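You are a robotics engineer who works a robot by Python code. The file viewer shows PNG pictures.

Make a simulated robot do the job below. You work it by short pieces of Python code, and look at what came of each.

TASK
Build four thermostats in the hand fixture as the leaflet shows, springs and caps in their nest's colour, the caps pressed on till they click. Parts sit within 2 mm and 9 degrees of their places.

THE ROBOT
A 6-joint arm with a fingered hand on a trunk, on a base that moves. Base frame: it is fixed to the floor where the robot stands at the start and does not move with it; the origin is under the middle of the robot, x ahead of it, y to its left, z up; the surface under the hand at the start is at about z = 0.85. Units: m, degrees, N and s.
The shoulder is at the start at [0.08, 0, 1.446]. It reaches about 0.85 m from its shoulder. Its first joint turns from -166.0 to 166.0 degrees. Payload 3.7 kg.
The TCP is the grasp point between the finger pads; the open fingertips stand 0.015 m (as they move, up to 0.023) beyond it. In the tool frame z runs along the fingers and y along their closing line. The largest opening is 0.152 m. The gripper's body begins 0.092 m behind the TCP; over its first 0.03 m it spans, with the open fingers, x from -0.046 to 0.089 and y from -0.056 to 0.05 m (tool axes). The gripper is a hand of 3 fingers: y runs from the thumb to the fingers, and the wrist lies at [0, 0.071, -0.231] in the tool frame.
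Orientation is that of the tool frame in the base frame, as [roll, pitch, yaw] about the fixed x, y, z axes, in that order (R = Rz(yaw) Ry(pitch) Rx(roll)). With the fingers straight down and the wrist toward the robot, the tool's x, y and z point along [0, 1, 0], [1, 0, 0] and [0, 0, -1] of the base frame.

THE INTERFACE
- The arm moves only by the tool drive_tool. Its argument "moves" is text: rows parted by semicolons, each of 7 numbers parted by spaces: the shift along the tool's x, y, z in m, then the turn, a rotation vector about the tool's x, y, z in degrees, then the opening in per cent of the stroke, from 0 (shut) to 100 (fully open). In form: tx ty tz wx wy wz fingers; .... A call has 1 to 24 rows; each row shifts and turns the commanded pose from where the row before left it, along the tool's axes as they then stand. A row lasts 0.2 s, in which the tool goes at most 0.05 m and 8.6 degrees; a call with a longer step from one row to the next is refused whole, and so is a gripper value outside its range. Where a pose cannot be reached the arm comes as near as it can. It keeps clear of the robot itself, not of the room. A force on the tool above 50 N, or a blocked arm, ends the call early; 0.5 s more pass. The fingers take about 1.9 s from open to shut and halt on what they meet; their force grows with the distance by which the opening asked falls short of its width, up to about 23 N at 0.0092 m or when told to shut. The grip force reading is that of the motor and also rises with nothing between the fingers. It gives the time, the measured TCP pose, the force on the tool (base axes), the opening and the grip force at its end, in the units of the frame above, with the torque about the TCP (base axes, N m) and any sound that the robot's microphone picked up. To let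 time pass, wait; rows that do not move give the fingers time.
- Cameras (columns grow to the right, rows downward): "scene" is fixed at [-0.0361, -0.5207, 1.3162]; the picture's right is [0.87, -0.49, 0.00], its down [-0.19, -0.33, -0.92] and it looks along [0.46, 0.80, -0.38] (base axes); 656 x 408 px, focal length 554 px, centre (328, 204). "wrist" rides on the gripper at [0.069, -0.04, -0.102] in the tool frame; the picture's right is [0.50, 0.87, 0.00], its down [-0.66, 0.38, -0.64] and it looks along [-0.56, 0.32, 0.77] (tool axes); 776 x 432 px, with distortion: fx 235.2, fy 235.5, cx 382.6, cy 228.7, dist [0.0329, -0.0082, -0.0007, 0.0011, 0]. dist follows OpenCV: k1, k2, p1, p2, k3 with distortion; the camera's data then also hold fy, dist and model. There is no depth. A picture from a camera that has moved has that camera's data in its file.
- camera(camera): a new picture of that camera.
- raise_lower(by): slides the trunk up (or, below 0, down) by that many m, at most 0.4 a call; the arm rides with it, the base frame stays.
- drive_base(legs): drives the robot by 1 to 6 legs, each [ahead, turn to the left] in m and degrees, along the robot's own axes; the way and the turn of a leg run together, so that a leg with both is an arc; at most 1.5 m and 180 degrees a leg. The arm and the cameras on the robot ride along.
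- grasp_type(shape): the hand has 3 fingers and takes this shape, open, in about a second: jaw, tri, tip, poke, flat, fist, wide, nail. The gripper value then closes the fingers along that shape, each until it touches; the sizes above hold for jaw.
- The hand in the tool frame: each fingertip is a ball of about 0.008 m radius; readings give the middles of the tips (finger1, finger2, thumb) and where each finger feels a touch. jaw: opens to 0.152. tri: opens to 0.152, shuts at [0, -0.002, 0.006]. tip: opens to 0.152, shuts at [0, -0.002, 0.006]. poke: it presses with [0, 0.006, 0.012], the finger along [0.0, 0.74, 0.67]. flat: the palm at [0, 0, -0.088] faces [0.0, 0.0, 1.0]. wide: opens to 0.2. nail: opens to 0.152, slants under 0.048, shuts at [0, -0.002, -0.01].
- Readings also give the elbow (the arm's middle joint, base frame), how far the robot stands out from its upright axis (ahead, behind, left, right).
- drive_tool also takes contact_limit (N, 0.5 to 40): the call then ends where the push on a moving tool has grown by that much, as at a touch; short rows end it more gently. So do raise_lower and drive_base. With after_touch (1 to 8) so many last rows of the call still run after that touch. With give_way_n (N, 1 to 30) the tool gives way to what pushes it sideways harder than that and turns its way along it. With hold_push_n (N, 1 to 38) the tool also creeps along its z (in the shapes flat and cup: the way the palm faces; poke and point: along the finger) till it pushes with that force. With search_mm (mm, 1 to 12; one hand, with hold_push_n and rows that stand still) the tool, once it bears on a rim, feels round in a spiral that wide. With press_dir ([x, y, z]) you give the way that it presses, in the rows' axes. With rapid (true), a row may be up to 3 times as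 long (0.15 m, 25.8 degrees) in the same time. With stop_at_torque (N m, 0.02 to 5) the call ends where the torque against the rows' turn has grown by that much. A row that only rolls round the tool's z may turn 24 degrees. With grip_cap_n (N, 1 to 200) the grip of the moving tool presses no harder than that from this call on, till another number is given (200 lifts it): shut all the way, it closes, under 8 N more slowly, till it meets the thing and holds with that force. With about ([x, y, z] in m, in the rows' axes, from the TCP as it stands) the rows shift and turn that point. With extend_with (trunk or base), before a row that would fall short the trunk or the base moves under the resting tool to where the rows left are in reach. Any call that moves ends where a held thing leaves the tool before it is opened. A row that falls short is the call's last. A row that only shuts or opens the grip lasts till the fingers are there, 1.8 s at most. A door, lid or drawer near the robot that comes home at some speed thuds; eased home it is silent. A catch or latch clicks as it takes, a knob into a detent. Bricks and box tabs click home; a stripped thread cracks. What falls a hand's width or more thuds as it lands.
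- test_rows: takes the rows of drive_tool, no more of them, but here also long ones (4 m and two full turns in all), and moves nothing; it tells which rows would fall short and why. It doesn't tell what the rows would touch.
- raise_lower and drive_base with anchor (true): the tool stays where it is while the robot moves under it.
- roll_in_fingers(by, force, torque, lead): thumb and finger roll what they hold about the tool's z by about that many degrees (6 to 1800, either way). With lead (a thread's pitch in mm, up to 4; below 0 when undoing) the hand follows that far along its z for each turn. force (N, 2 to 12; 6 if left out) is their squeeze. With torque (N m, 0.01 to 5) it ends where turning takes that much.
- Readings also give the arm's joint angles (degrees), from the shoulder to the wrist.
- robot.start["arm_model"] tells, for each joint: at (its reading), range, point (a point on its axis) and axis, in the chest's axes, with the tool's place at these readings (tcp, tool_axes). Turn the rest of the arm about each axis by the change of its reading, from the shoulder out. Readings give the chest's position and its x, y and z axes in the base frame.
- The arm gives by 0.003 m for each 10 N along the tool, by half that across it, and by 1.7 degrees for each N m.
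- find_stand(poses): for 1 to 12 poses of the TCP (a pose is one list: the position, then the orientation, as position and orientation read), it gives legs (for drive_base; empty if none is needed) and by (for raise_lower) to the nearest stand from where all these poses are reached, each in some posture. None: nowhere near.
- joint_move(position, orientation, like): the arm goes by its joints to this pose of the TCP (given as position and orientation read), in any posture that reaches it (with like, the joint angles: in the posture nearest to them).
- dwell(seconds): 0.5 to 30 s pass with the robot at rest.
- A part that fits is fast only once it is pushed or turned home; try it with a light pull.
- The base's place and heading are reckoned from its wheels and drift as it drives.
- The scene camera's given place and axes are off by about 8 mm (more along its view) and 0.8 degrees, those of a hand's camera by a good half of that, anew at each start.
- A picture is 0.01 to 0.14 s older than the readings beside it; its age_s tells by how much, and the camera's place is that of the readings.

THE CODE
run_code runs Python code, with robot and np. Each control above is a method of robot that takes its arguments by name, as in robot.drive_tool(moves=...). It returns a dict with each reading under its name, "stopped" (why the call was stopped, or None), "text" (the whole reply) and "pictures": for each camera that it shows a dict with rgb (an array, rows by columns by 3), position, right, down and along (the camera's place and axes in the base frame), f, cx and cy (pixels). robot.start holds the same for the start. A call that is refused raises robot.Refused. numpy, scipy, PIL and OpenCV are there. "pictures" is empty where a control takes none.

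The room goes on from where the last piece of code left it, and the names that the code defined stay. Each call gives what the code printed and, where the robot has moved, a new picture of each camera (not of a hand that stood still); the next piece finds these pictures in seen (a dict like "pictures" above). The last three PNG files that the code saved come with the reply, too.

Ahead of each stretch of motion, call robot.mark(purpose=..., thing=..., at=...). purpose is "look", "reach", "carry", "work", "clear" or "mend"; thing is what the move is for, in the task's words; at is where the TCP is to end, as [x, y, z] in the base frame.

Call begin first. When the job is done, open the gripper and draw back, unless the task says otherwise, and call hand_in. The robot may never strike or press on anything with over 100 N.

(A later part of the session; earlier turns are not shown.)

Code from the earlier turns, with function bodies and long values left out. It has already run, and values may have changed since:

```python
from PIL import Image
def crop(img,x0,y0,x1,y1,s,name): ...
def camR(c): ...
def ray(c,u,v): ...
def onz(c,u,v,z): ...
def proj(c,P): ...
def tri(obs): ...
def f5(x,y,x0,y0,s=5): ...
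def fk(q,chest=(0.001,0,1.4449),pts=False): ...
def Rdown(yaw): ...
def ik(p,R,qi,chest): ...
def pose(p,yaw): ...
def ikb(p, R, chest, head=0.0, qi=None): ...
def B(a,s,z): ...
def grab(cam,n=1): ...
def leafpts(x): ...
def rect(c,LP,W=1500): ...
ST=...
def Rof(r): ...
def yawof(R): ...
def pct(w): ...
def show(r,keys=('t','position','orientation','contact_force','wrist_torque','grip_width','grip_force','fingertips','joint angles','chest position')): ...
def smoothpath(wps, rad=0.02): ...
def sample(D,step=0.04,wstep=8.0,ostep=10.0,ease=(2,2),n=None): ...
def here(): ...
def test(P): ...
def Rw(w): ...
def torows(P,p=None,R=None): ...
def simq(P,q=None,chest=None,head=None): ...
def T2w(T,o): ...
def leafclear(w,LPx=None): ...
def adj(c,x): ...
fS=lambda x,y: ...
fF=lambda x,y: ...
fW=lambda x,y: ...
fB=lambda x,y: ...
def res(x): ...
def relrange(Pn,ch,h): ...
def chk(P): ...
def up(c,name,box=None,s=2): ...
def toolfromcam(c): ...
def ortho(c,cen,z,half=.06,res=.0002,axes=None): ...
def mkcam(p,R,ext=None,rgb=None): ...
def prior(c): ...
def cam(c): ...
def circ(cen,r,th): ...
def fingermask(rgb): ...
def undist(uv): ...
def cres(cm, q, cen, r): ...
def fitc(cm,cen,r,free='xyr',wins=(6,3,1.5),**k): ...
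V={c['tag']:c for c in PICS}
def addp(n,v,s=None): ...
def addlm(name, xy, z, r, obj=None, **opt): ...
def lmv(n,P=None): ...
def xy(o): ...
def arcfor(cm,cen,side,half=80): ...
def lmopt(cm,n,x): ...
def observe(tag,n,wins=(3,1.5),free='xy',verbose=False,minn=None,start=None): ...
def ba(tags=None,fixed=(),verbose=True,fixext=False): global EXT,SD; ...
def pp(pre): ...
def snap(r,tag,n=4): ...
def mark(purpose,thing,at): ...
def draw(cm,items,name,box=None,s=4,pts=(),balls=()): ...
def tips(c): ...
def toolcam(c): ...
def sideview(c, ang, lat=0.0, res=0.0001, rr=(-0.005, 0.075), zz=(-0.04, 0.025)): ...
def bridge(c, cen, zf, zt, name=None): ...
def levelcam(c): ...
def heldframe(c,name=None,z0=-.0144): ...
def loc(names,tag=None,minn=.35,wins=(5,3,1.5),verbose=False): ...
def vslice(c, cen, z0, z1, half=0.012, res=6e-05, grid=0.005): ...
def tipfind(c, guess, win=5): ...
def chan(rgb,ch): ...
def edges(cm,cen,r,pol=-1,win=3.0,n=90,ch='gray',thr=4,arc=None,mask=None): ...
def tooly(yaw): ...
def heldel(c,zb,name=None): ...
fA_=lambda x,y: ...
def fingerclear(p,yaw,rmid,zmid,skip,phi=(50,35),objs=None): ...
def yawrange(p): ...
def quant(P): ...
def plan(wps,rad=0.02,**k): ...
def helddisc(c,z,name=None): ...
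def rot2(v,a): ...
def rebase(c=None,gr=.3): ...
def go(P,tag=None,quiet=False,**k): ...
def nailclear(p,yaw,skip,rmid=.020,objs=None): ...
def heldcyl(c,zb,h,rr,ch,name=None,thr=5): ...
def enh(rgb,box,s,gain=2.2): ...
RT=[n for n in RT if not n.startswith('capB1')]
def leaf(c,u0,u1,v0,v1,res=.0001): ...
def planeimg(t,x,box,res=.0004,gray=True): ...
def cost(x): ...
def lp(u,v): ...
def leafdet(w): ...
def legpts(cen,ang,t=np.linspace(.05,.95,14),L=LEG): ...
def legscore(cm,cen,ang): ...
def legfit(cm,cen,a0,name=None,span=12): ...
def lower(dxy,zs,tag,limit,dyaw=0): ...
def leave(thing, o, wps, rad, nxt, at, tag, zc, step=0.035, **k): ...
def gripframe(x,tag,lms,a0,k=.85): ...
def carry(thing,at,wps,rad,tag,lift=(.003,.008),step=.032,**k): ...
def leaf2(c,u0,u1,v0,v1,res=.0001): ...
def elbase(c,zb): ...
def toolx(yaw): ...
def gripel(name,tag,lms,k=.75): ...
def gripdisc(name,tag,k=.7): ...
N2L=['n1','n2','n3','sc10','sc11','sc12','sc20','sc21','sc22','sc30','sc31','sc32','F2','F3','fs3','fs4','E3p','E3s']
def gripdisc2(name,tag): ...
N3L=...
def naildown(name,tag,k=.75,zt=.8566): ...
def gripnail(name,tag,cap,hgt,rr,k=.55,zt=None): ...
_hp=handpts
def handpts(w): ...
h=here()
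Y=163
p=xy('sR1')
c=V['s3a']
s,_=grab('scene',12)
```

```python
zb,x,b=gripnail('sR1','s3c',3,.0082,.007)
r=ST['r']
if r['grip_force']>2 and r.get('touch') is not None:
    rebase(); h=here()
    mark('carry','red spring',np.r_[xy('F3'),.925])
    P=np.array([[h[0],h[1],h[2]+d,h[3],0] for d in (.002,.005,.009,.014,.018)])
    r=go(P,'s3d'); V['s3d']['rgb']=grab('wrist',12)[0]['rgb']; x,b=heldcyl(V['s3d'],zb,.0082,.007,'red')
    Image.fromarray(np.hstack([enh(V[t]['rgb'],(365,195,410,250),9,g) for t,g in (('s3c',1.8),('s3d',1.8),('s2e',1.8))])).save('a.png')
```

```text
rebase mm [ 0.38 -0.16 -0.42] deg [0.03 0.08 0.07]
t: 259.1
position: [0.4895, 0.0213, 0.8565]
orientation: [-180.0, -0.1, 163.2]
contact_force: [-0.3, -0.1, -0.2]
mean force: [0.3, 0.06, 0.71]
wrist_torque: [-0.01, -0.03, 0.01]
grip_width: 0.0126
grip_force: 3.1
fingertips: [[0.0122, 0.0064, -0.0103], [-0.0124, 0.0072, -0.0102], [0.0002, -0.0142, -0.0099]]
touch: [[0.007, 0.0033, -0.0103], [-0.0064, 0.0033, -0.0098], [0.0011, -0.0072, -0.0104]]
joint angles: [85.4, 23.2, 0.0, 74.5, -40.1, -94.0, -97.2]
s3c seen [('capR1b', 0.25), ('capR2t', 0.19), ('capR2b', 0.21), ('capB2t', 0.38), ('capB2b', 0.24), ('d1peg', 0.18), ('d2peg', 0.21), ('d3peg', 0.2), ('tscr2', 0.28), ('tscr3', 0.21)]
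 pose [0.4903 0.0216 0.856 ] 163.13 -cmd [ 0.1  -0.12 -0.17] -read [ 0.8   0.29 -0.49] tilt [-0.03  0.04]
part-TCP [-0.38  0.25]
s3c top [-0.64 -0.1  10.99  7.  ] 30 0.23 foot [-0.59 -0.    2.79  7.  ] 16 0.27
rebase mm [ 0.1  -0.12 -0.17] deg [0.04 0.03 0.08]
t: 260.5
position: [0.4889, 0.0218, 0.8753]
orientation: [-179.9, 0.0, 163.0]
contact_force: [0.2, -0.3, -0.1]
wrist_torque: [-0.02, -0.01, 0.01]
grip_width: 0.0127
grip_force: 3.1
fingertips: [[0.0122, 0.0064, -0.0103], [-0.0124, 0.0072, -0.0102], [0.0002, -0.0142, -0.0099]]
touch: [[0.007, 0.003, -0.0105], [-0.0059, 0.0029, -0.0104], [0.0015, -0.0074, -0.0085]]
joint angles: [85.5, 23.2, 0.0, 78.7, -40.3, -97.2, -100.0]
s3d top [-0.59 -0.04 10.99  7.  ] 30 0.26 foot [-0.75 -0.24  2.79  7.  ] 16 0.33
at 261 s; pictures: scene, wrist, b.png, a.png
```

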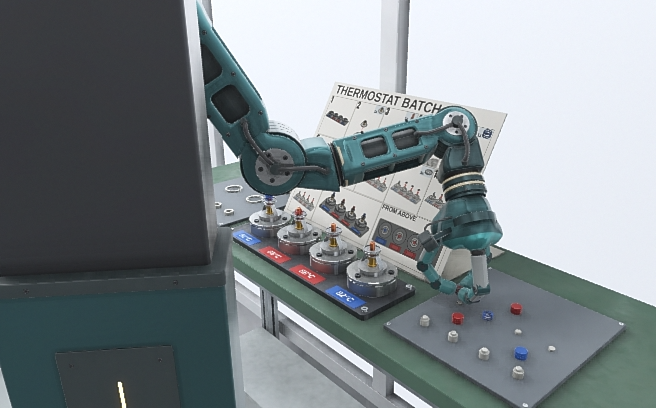

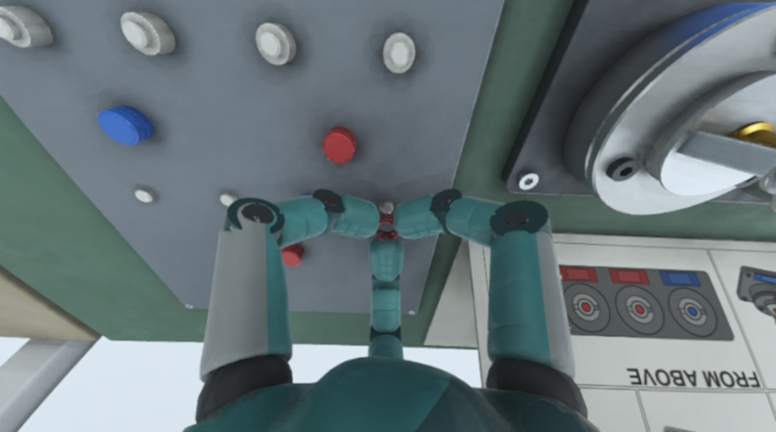

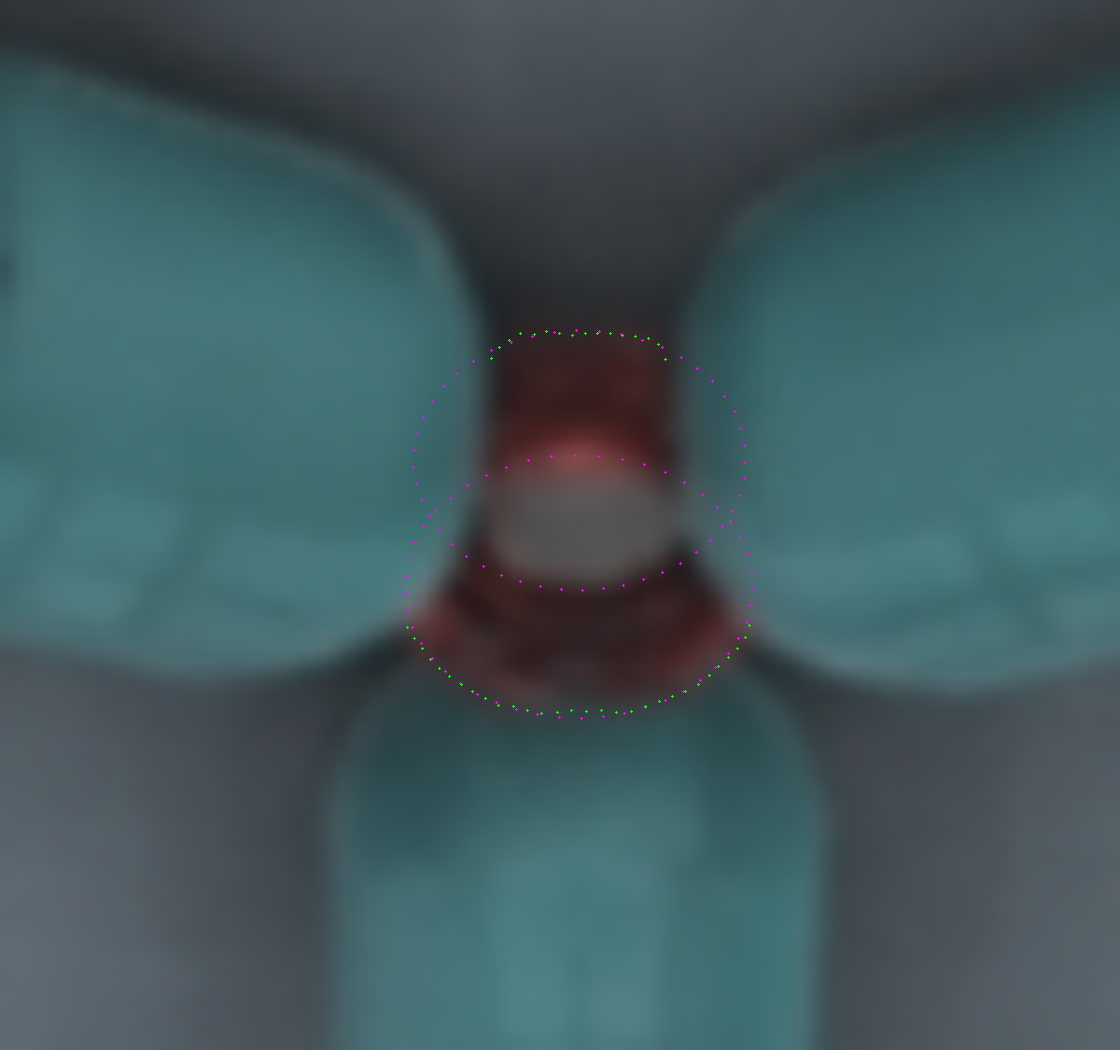

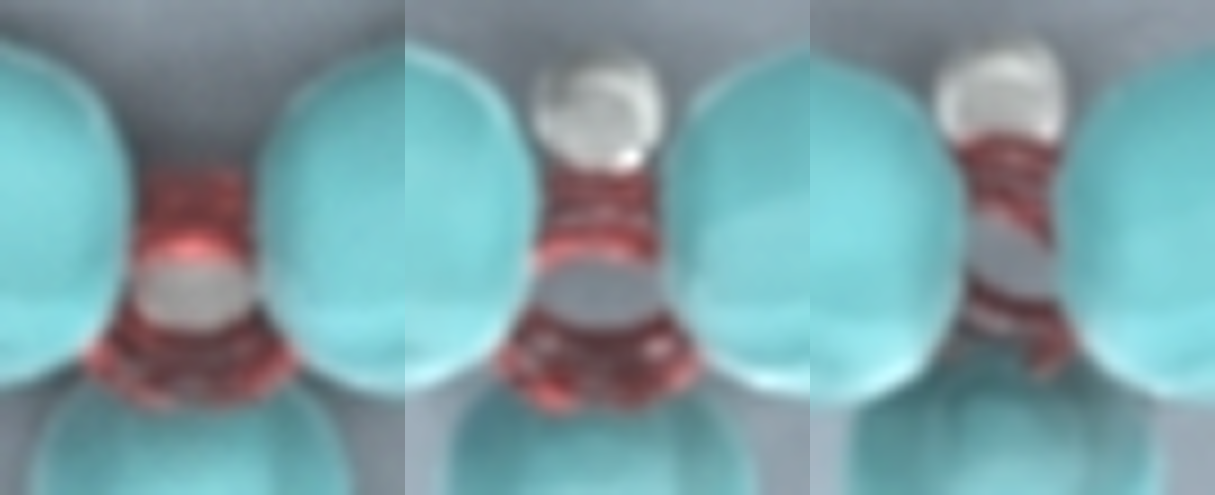

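```python
h=here(); Y=226; offS=rot2((x[:2]+b[:2])/2,Y-163); T=(xy('F3')+xy('E3b'))/2-offS; print(xy('F3'),xy('E3b'),offS)
P=plan([[h[0]-.004,h[1]+.002,.918,169,0],[.425,.085,.957,198,0],[T[0],T[1],.957,Y,0],[T[0],T[1],.941,Y,0]],rad=[.026,.04,.012],step=.03,wstep=7.5,ease=(2,3))
if chk(P) and min(leafclear(w) for w in P)>.02:
    r=go(P,'s3e'); loc(N3L); c=V['s3e']; c['rgb']=grab('wrist',12)[0]['rgb']; x,b=heldcyl(c,zb,.0082,.007,'red'); print('spring-F3',((c['pose'][0][:2]+offS-xy('F3'))*1e3).round(2))
    draw(cam(c),[np.r_[xy('F3'),.9352,.0038],np.r_[xy('F3'),.9245,.0146]],'a.png',(350,170,425,255),12)
    Image.fromarray(vslice(c,xy('F2'),.905,.95,half=.022)).save('b.png')
```

```text
[0.3897 0.229 ] [0.3895 0.229 ] [-0.0002 -0.0007]
rows 13 ik err 0.0 q min [  55.   -5.   81.  -40. -102. -141.] max [  85.   23.  133.  -32.  -98. -102.] leaf 0.034
t: 263.6
position: [0.3903, 0.2294, 0.9424]
orientation: [-179.9, 0.0, -134.0]
contact_force: [-0.2, 0.1, -0.5]
wrist_torque: [0.0, 0.03, -0.01]
grip_width: 0.0121
grip_force: 3.4
fingertips: [[0.0122, 0.0064, -0.0103], [-0.0124, 0.0072, -0.0102], [0.0002, -0.0142, -0.0099]]
touch: [[0.0066, 0.0025, -0.0094], [-0.0059, 0.0037, -0.0092], [0.0012, -0.0072, -0.0095]]
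joint angles: [54.8, -4.9, 0.0, 131.6, -32.2, -99.1, -138.5]
s3e seen [('n3', 0.29), ('n4', 0.2), ('sc21', 0.43), ('sc31', 0.1), ('sc32', 0.11), ('sc40', 0.36), ('F2', 0.18), ('F3', 0.19), ('F4', 0.24), ('E4p', 0.22)]
 pose [0.3896 0.2297 0.9419] 226.11 -cmd [-0.19  0.01  0.86] -read [-0.71  0.3  -0.54] tilt [ 0.15 -0.12]
s3e top [-0.57 -0.95 10.99  7.  ] 26 0.26 foot None 4 9
spring-F3 [-0.28  0.03]
at 264 s; pictures: scene, wrist, a.png, b.png
```

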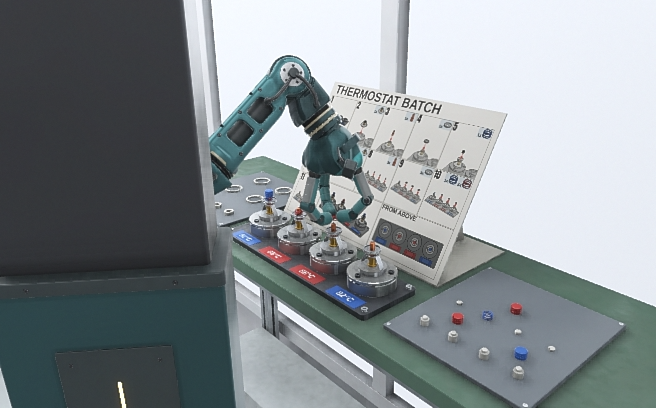

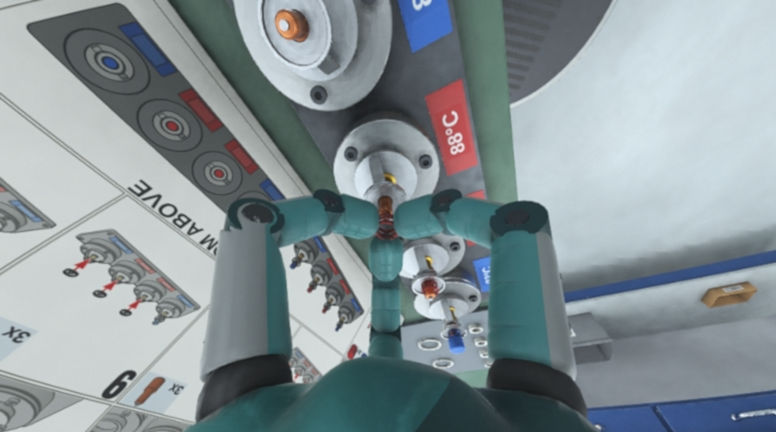

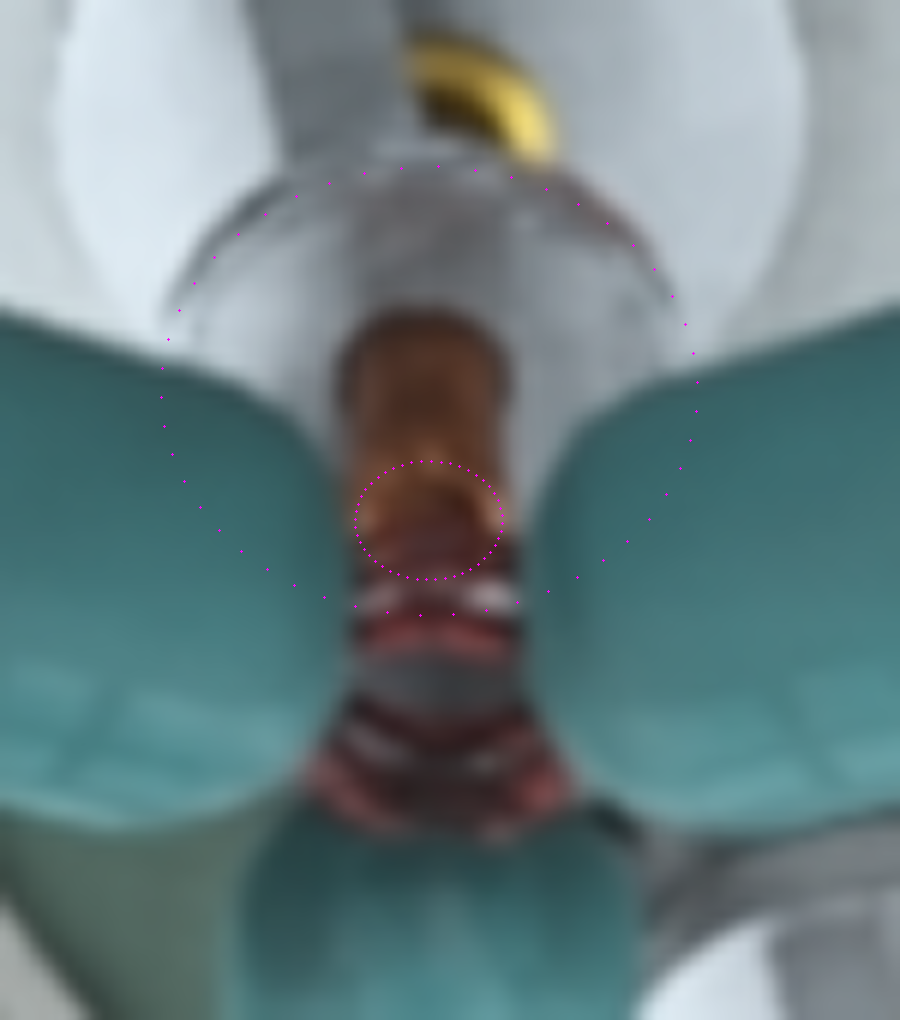

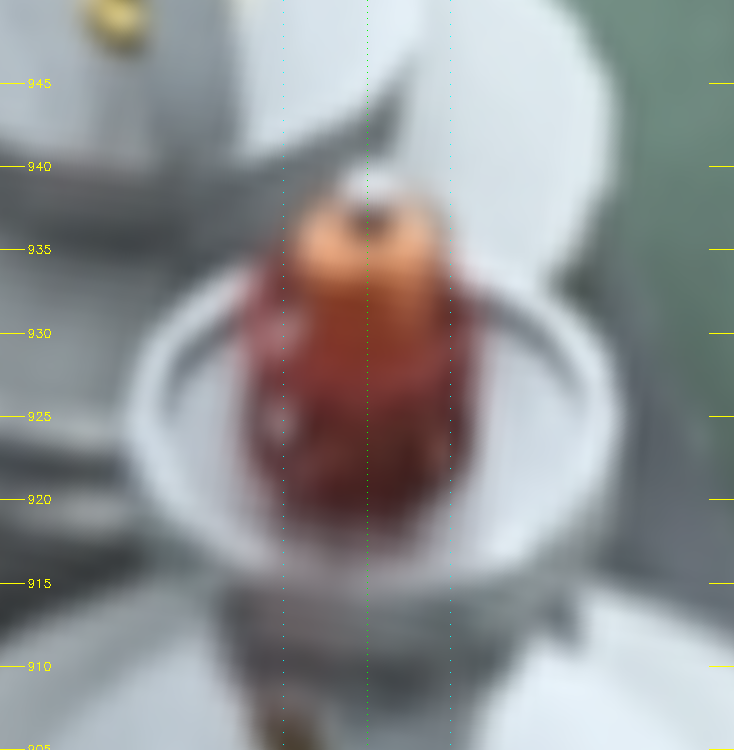

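```python
rebase()
r=lower((.0003,0),(.9395,.937,.9345,.932,.9295,.927,.925,.9235),'s3f',2.0)
loc(N3L); c=V['s3f']; c['rgb']=grab('wrist',8)[0]['rgb']
draw(cam(c),[np.r_[xy('F3'),.9352,.0038]],'a.png',(350,175,425,260),12);
```

```text
rebase mm [-0.19  0.01  0.86] deg [-0.12 -0.15  0.11]
t: 264.7
position: [0.3913, 0.2297, 0.9381]
orientation: [-179.9, 0.1, -134.0]
contact_force: [-0.3, -0.5, 2.4]
wrist_torque: [-0.01, 0.0, -0.03]
grip_width: 0.002
grip_force: 0.1
fingertips: [[0.0076, 0.0058, -0.0099], [-0.0078, 0.0049, -0.0101], [0.0001, -0.0089, -0.01]]
touch: [[0.0045, -0.001, -0.005], [-0.002, 0.0022, -0.006], [0.0036, -0.0034, -0.003]]
joint angles: [55.0, -5.1, 0.0, 130.8, -32.1, -98.1, -138.1]
stopped in row 4: the held thing left the tool; the commanded pose is now the measured one
s3f seen [('n3', 0.25), ('n4', 0.22), ('sc21', 0.45), ('sc31', 0.11), ('sc32', 0.24), ('sc40', 0.32), ('F2', 0.15), ('F3', 0.19), ('F4', 0.24), ('E4p', 0.2)]
 pose [0.3911 0.2293 0.9379] 226.1 -cmd [-0.19 -0.39 -0.19] -read [-0.19 -0.39 -0.19] tilt [ 0.2  -0.06]
at 265 s; pictures: scene, wrist, a.png
```

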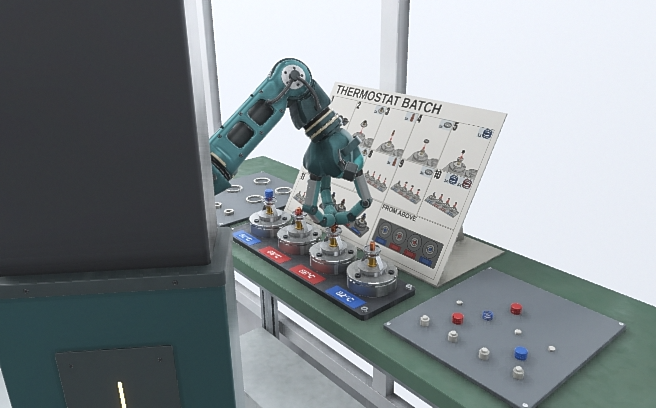

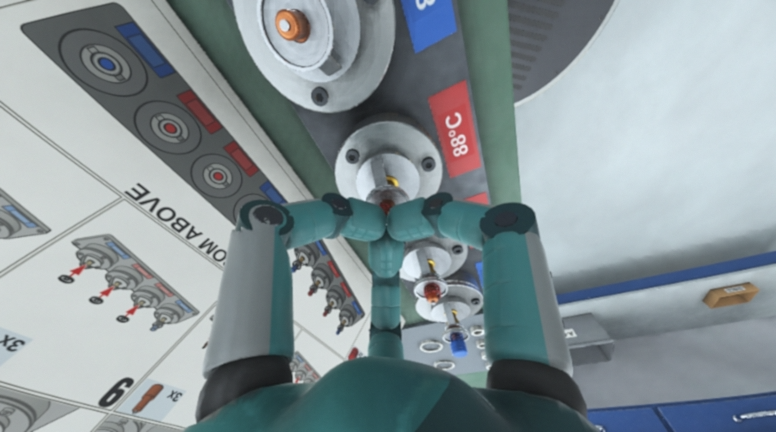

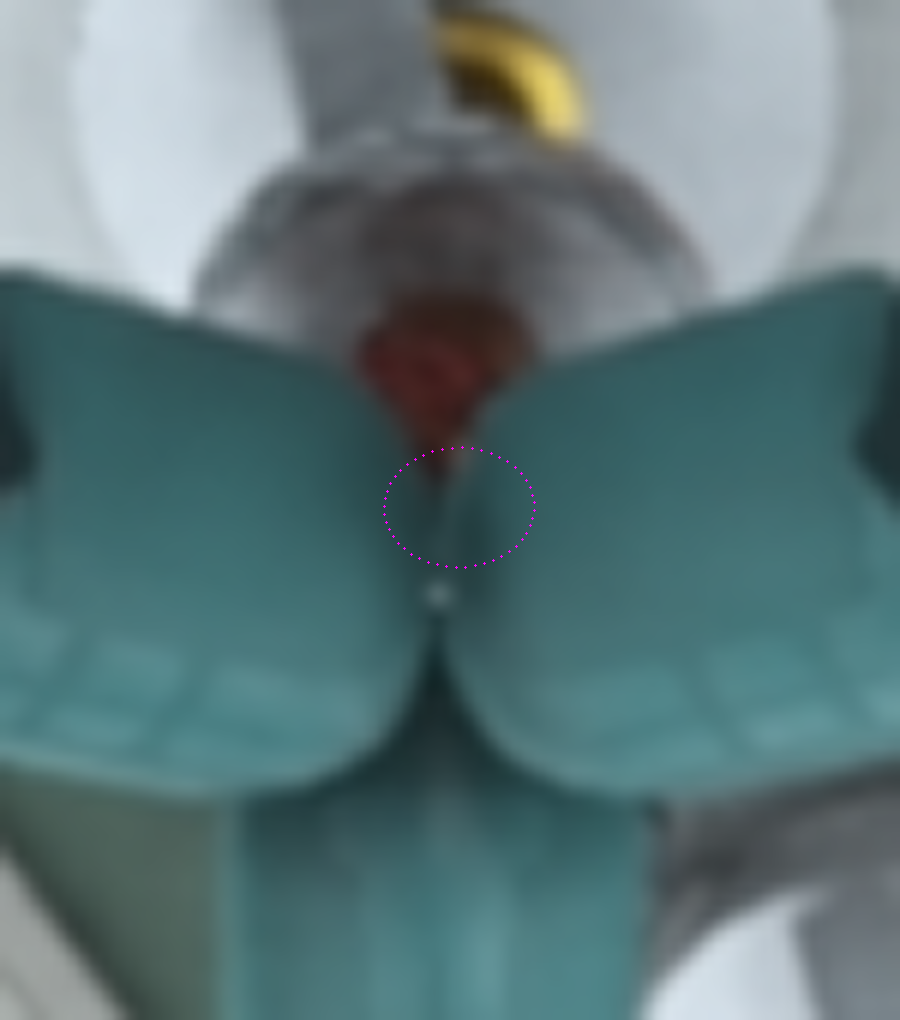

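```python
s,_=grab('scene',24); Image.fromarray(enh(s['rgb'],(310,205,360,255),20,1.3)).save('a.png')
c['rgb']=grab('wrist',24)[0]['rgb']
Image.fromarray(enh(c['rgb'],(365,180,410,235),18,2.4)).save('b.png')
Image.fromarray((255*np.clip(vslice(c,xy('F3'),.905,.955,half=.02,res=.00005)/255*2,0,1)).astype(np.uint8)).save('c.png')
p,R=c['pose']; print([ (p+R@np.array(t)).round(4) for t in c['r']['touch']],xy('F3'))
```

```text
[array([0.3887, 0.2254, 0.9429]), array([0.3909, 0.2323, 0.9439]), array([0.391 , 0.2244, 0.9409])] [0.3897 0.229 ]
at 265 s; pictures: a.png, b.png, c.png
```

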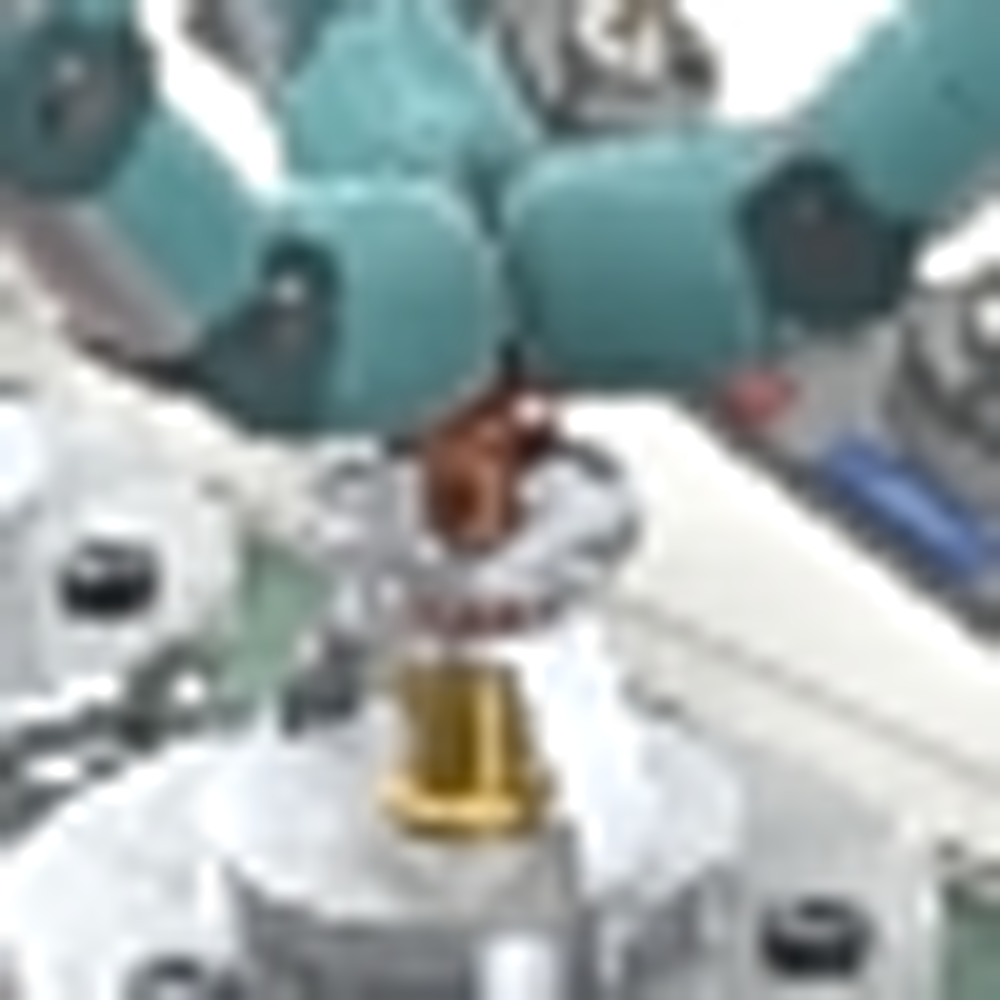

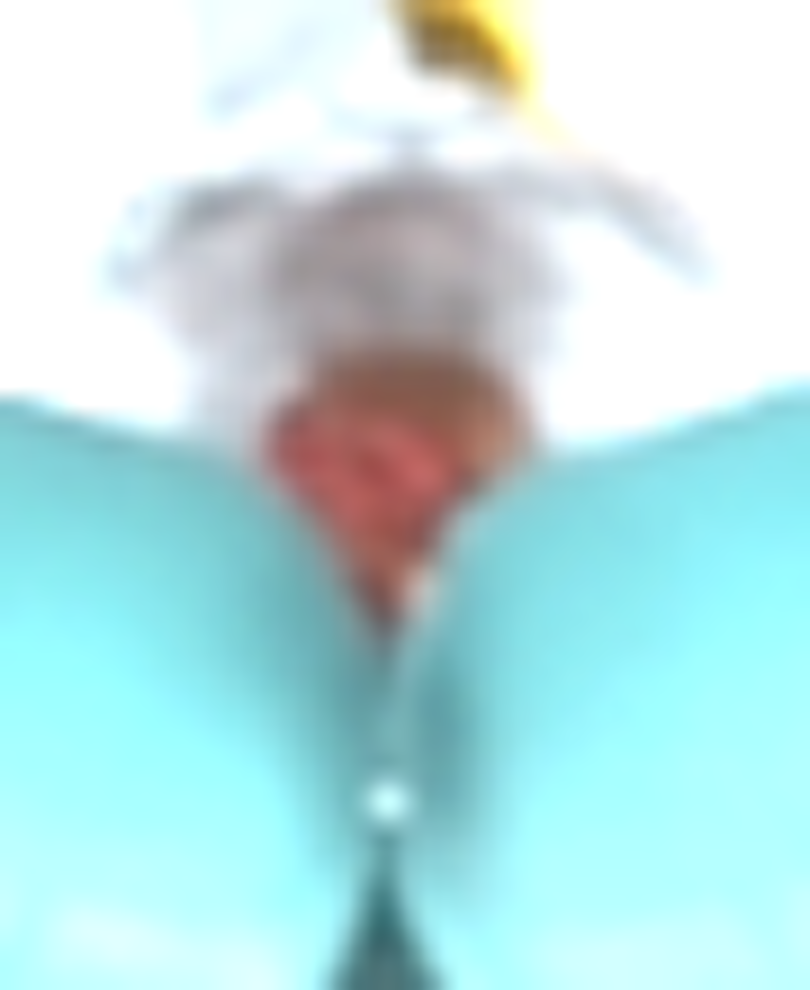

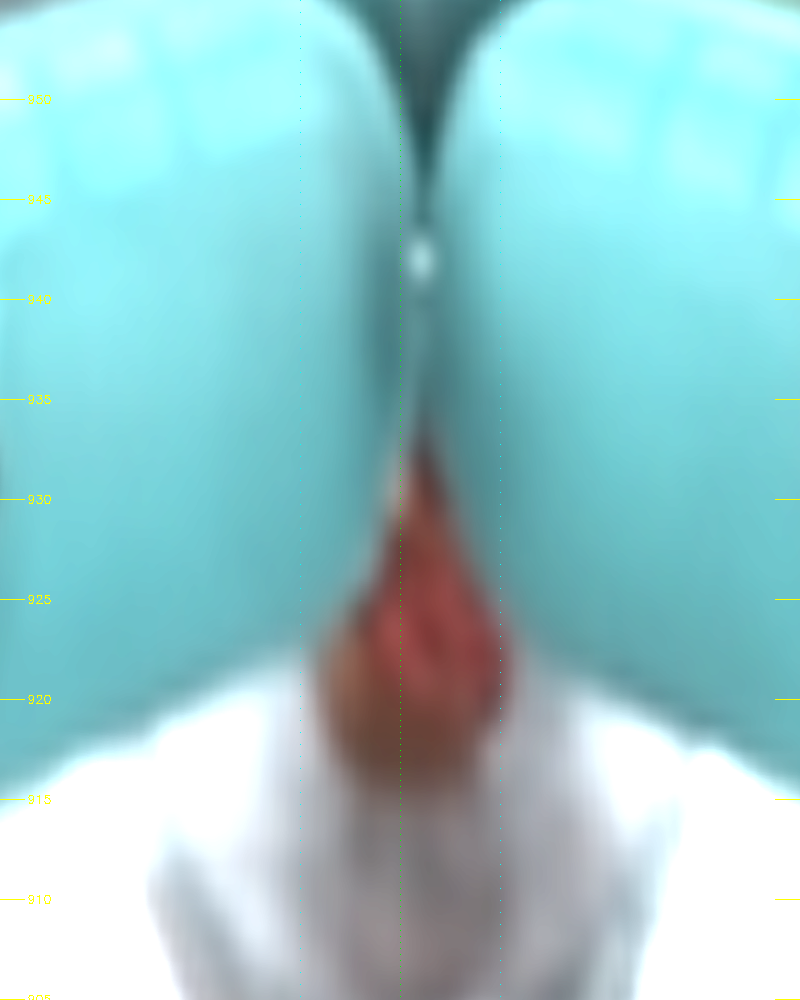

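```python
rebase(); h=here()
mark('mend','red spring',[h[0]-.0016,h[1]+.0008,h[2]])
w=[h[0]-.0016,h[1]+.0008,h[2],h[3]]
r=go(np.array([[h[0]-.0008,h[1]+.0004,h[2],h[3],0],w+[0],w+[0],w+[17],w+[17]]),'s3g')
loc(N3L); c=V['s3g']; c['rgb']=grab('wrist',12)[0]['rgb']
Image.fromarray(vslice(c,xy('F3'),.905,.955,half=.02,res=.00005)).save('a.png')
s,_=grab('scene',16); Image.fromarray(enh(s['rgb'],(310,205,360,255),20,1.2)).save('b.png')
```

```text
rebase mm [-0.19 -0.39 -0.19] deg [-0.06 -0.2   0.06]
t: 266.4
position: [0.3892, 0.2299, 0.9384]
orientation: [-179.9, 0.0, -134.0]
contact_force: [0.3, 0.0, -0.4]
mean force: [-0.05, -0.15, 0.43]
wrist_torque: [-0.01, 0.02, -0.01]
grip_width: 0.0253
grip_force: 0.0
fingertips: [[0.018, 0.011, -0.0101], [-0.0181, 0.0102, -0.0102], [0.0004, -0.022, -0.01]]
joint angles: [54.7, -5.3, 0.0, 131.3, -32.2, -98.5, -138.0]
s3g seen [('n2', 0.29), ('n3', 0.3), ('n4', 0.23), ('sc21', 0.49), ('sc31', 0.08), ('sc32', 0.09), ('sc40', 0.3), ('F2', 0.11), ('F3', 0.19), ('F4', 0.26), ('E4p', 0.22)]
 pose [0.3891 0.2302 0.9387] 226.11 -cmd [-0.4   0.1   0.82] -read [-0.1   0.31  0.33] tilt [ 0.21 -0.09]
at 266 s; pictures: scene, wrist, a.png, b.png
```

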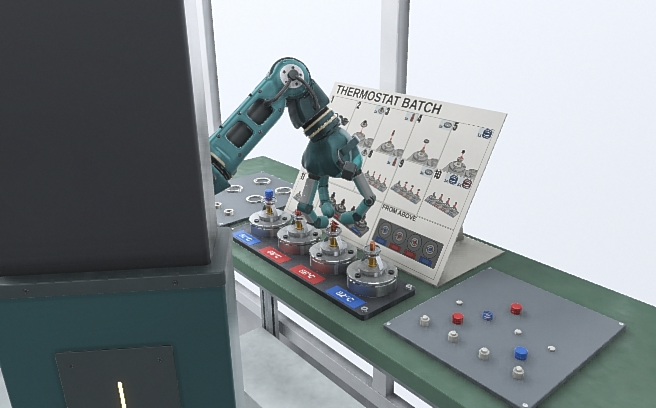

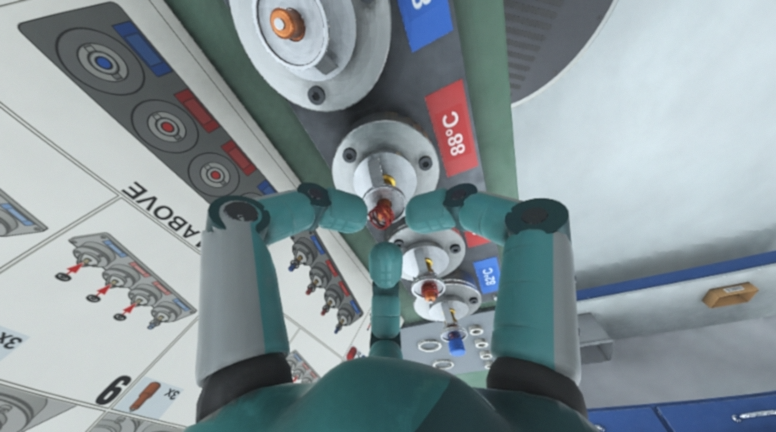

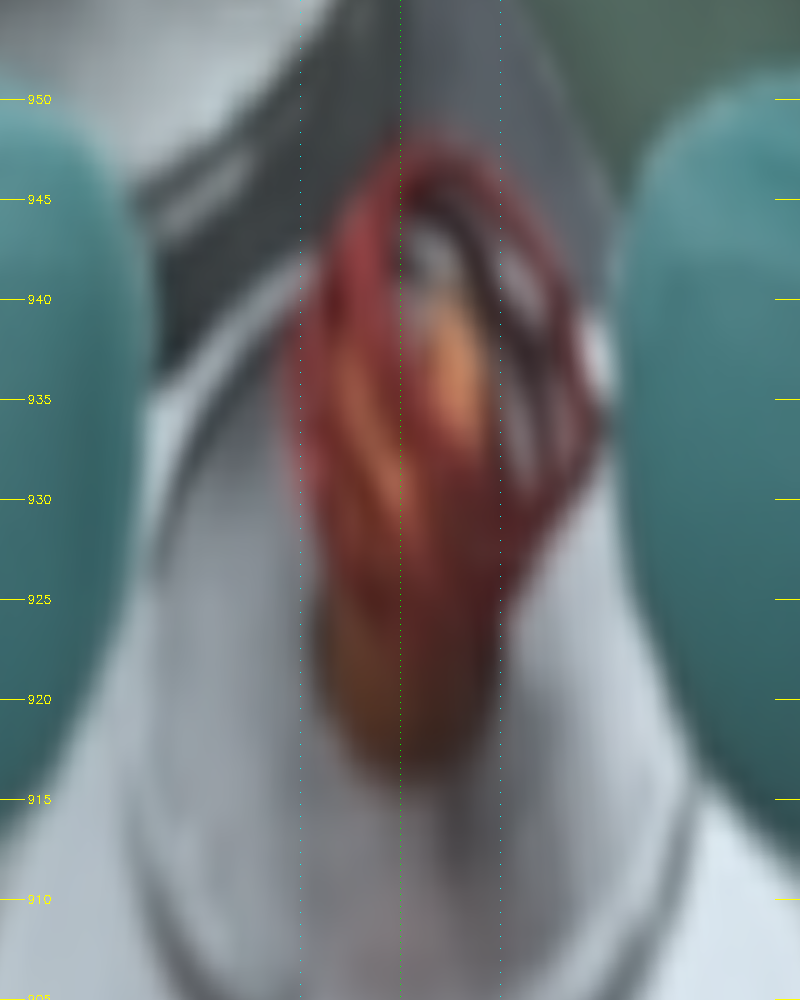

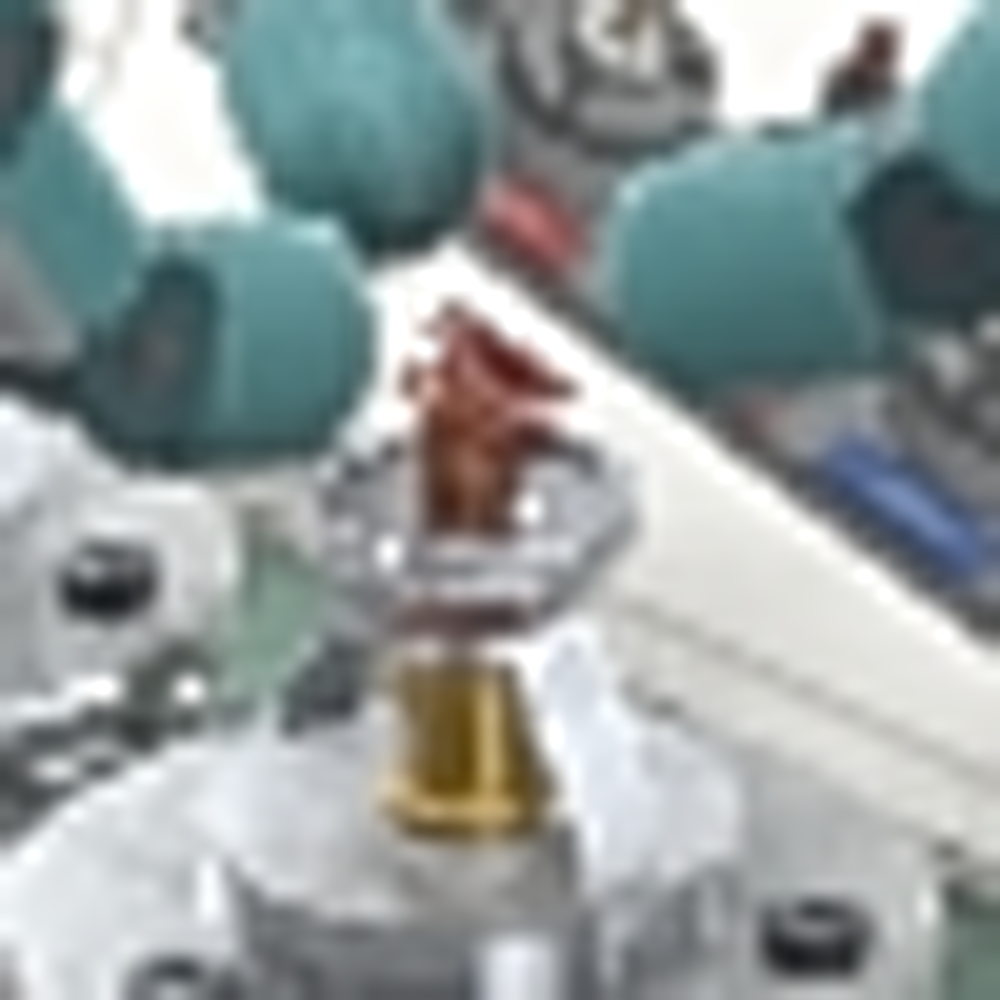

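```python
rebase(); h=here(); w=[h[0]+.0004,h[1]-.0008]
mark('mend','red spring',w+[.926])
P=np.array([w+[z,h[3],17] for z in (.936,.9325,.929,.927,.926)])
r=go(P,contact_limit=2,quiet=True)
if not r['stopped']:
    r=go(np.array([w+[.926,h[3],o] for o in (14,11.3,8.6,8.6,8.6,8.6)]),'s3h')
else: snap(r,'s3h')
loc(N3L); c=V['s3h']; c['rgb']=grab('wrist',12)[0]['rgb']
Image.fromarray((255*np.clip(vslice(c,xy('F3'),.905,.955,half=.02,res=.00005)/255*1.5,0,1)).astype(np.uint8)).save('a.png')
s,_=grab('scene',16); Image.fromarray(enh(s['rgb'],(310,205,360,255),20,1.2)).save('b.png')
```

```text
rebase mm [-0.4   0.1   0.82] deg [-0.09 -0.21  0.06]
t 267.7 [0.3897, 0.23, 0.9261] F [0.1, -0.9, -1.0] w 0.0256 0.0 stopped None
t: 269.8
position: [0.3899, 0.2301, 0.9263]
orientation: [-179.9, 0.0, -134.0]
contact_force: [-0.3, 0.2, 0.8]
mean force: [-0.03, 0.02, -0.17]
wrist_torque: [0.01, -0.03, 0.0]
grip_width: 0.0132
grip_force: 0.0
fingertips: [[0.0127, 0.0076, -0.01], [-0.0124, 0.0066, -0.0094], [-0.0002, -0.0141, -0.0099]]
joint angles: [55.0, -6.3, 0.0, 129.0, -31.9, -95.6, -136.5]
s3h seen [('n2', 0.26), ('n4', 0.23), ('sc20', 0.31), ('sc21', 0.6), ('sc31', 0.13), ('sc32', 0.22), ('sc40', 0.5), ('F2', 0.15), ('F3', 0.22), ('F4', 0.31), ('E4p', 0.14)]
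 pose [0.39   0.2292 0.9254] 226.1 -cmd [ 0.52 -0.19 -0.56] -read [ 0.12 -0.88 -0.86] tilt [ 0.18 -0.09]
at 270 s; pictures: scene, wrist, a.png, b.png
```

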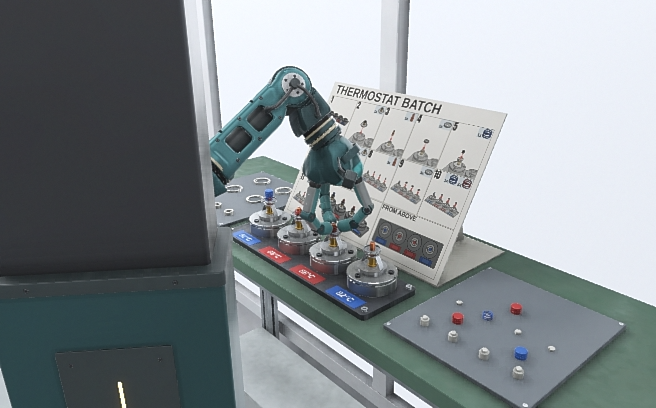

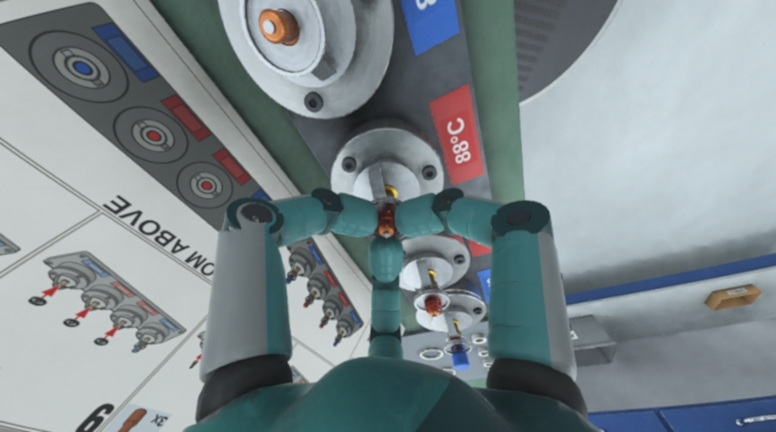

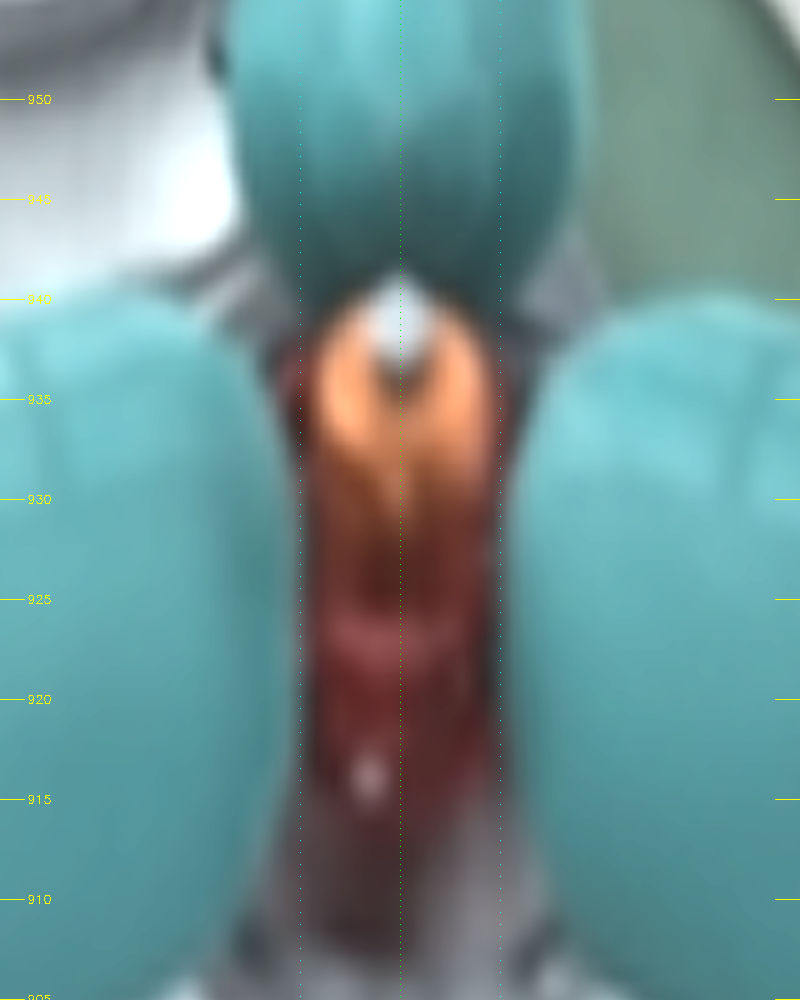

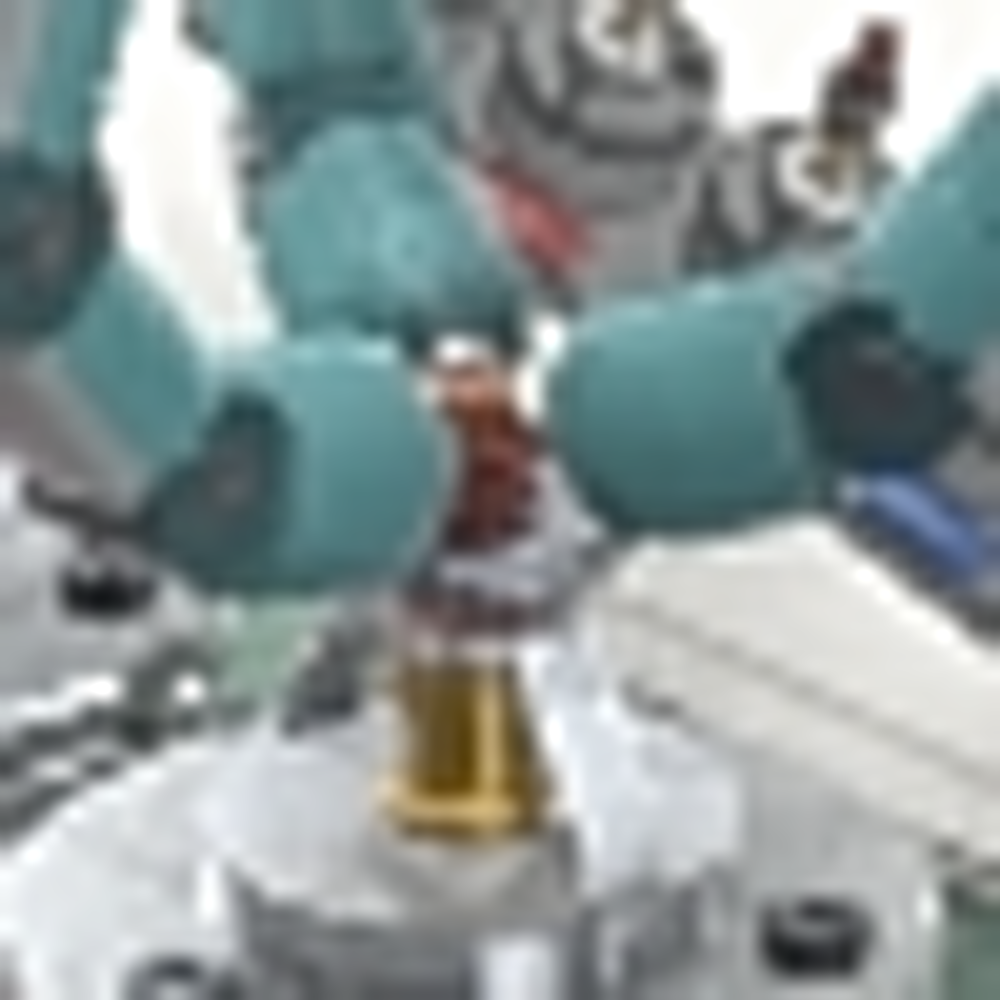

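```python
rebase(); h=here(); Y=224; p=xy('sB1')
print([(y,nailclear(p,y,'sB1')) for y in (221,224,226)])
r=leave('red spring',17,[[h[0],h[1],.957,h[3],17],[.412,.09,.957,224,17],[.455,.01,.935,Y,17],[p[0],p[1],.905,Y,17],[p[0],p[1],.869,Y,17]],[.014,.04,.03,.018],'blue spring',np.r_[p,.8565],'s4a',.957,step=.033)
loc(RT); c=V['s4a']; print('part-TCP',((xy('sB1')-c['pose'][0][:2])*1e3).round(2))
s,_=grab('scene',12); Image.fromarray(enh(s['rgb'],(250,180,390,290),9,1.0)).save('a.png')
```

```text
rebase mm [ 0.52 -0.19 -0.56] deg [-0.09 -0.18  0.03]
[(221, (0.0060090832319347805, 'capR2')), (224, (0.007953856046717852, 'capR2')), (226, (0.008277559609905406, 'capR1'))]
rows 13 ik err 0.0 q min [  55.   -5.   85.  -32. -102. -166.] max [  97.   19.  134.  -10.  -65. -138.] leaf 0.044
t 270.6 [0.3905, 0.2295, 0.9252] F [-0.1, 0.6, -0.1] w 0.0238 0.0 stopped None
t: 273.6
position: [0.4993, -0.0265, 0.8692]
orientation: [179.8, 0.0, -136.0]
contact_force: [0.0, -0.2, -0.4]
wrist_torque: [0.02, 0.0, 0.02]
grip_width: 0.0245
grip_force: 0.1
fingertips: [[0.0185, 0.0111, -0.0102], [-0.0184, 0.0106, -0.0097], [0.0006, -0.0212, -0.0095]]
joint angles: [97.3, 18.6, 0.0, 84.6, -10.1, -64.7, -164.6]
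s4a seen [('capR1t', 0.22), ('capR2t', 0.27), ('sB1t', 0.24), ('sB1b', 0.24), ('d2peg', 0.15), ('d3peg', 0.26), ('tscr', 0.21), ('tscr3', 0.34), ('fs1', 0.25)]
 pose [ 0.4992 -0.0278  0.8691] 223.97 -cmd [ 0.08 -0.49  0.13] -read [-0.15 -1.31 -0.07] tilt [-0.25  0.19]
part-TCP [-0.1   0.51]
at 274 s; pictures: scene, wrist, a.png
```

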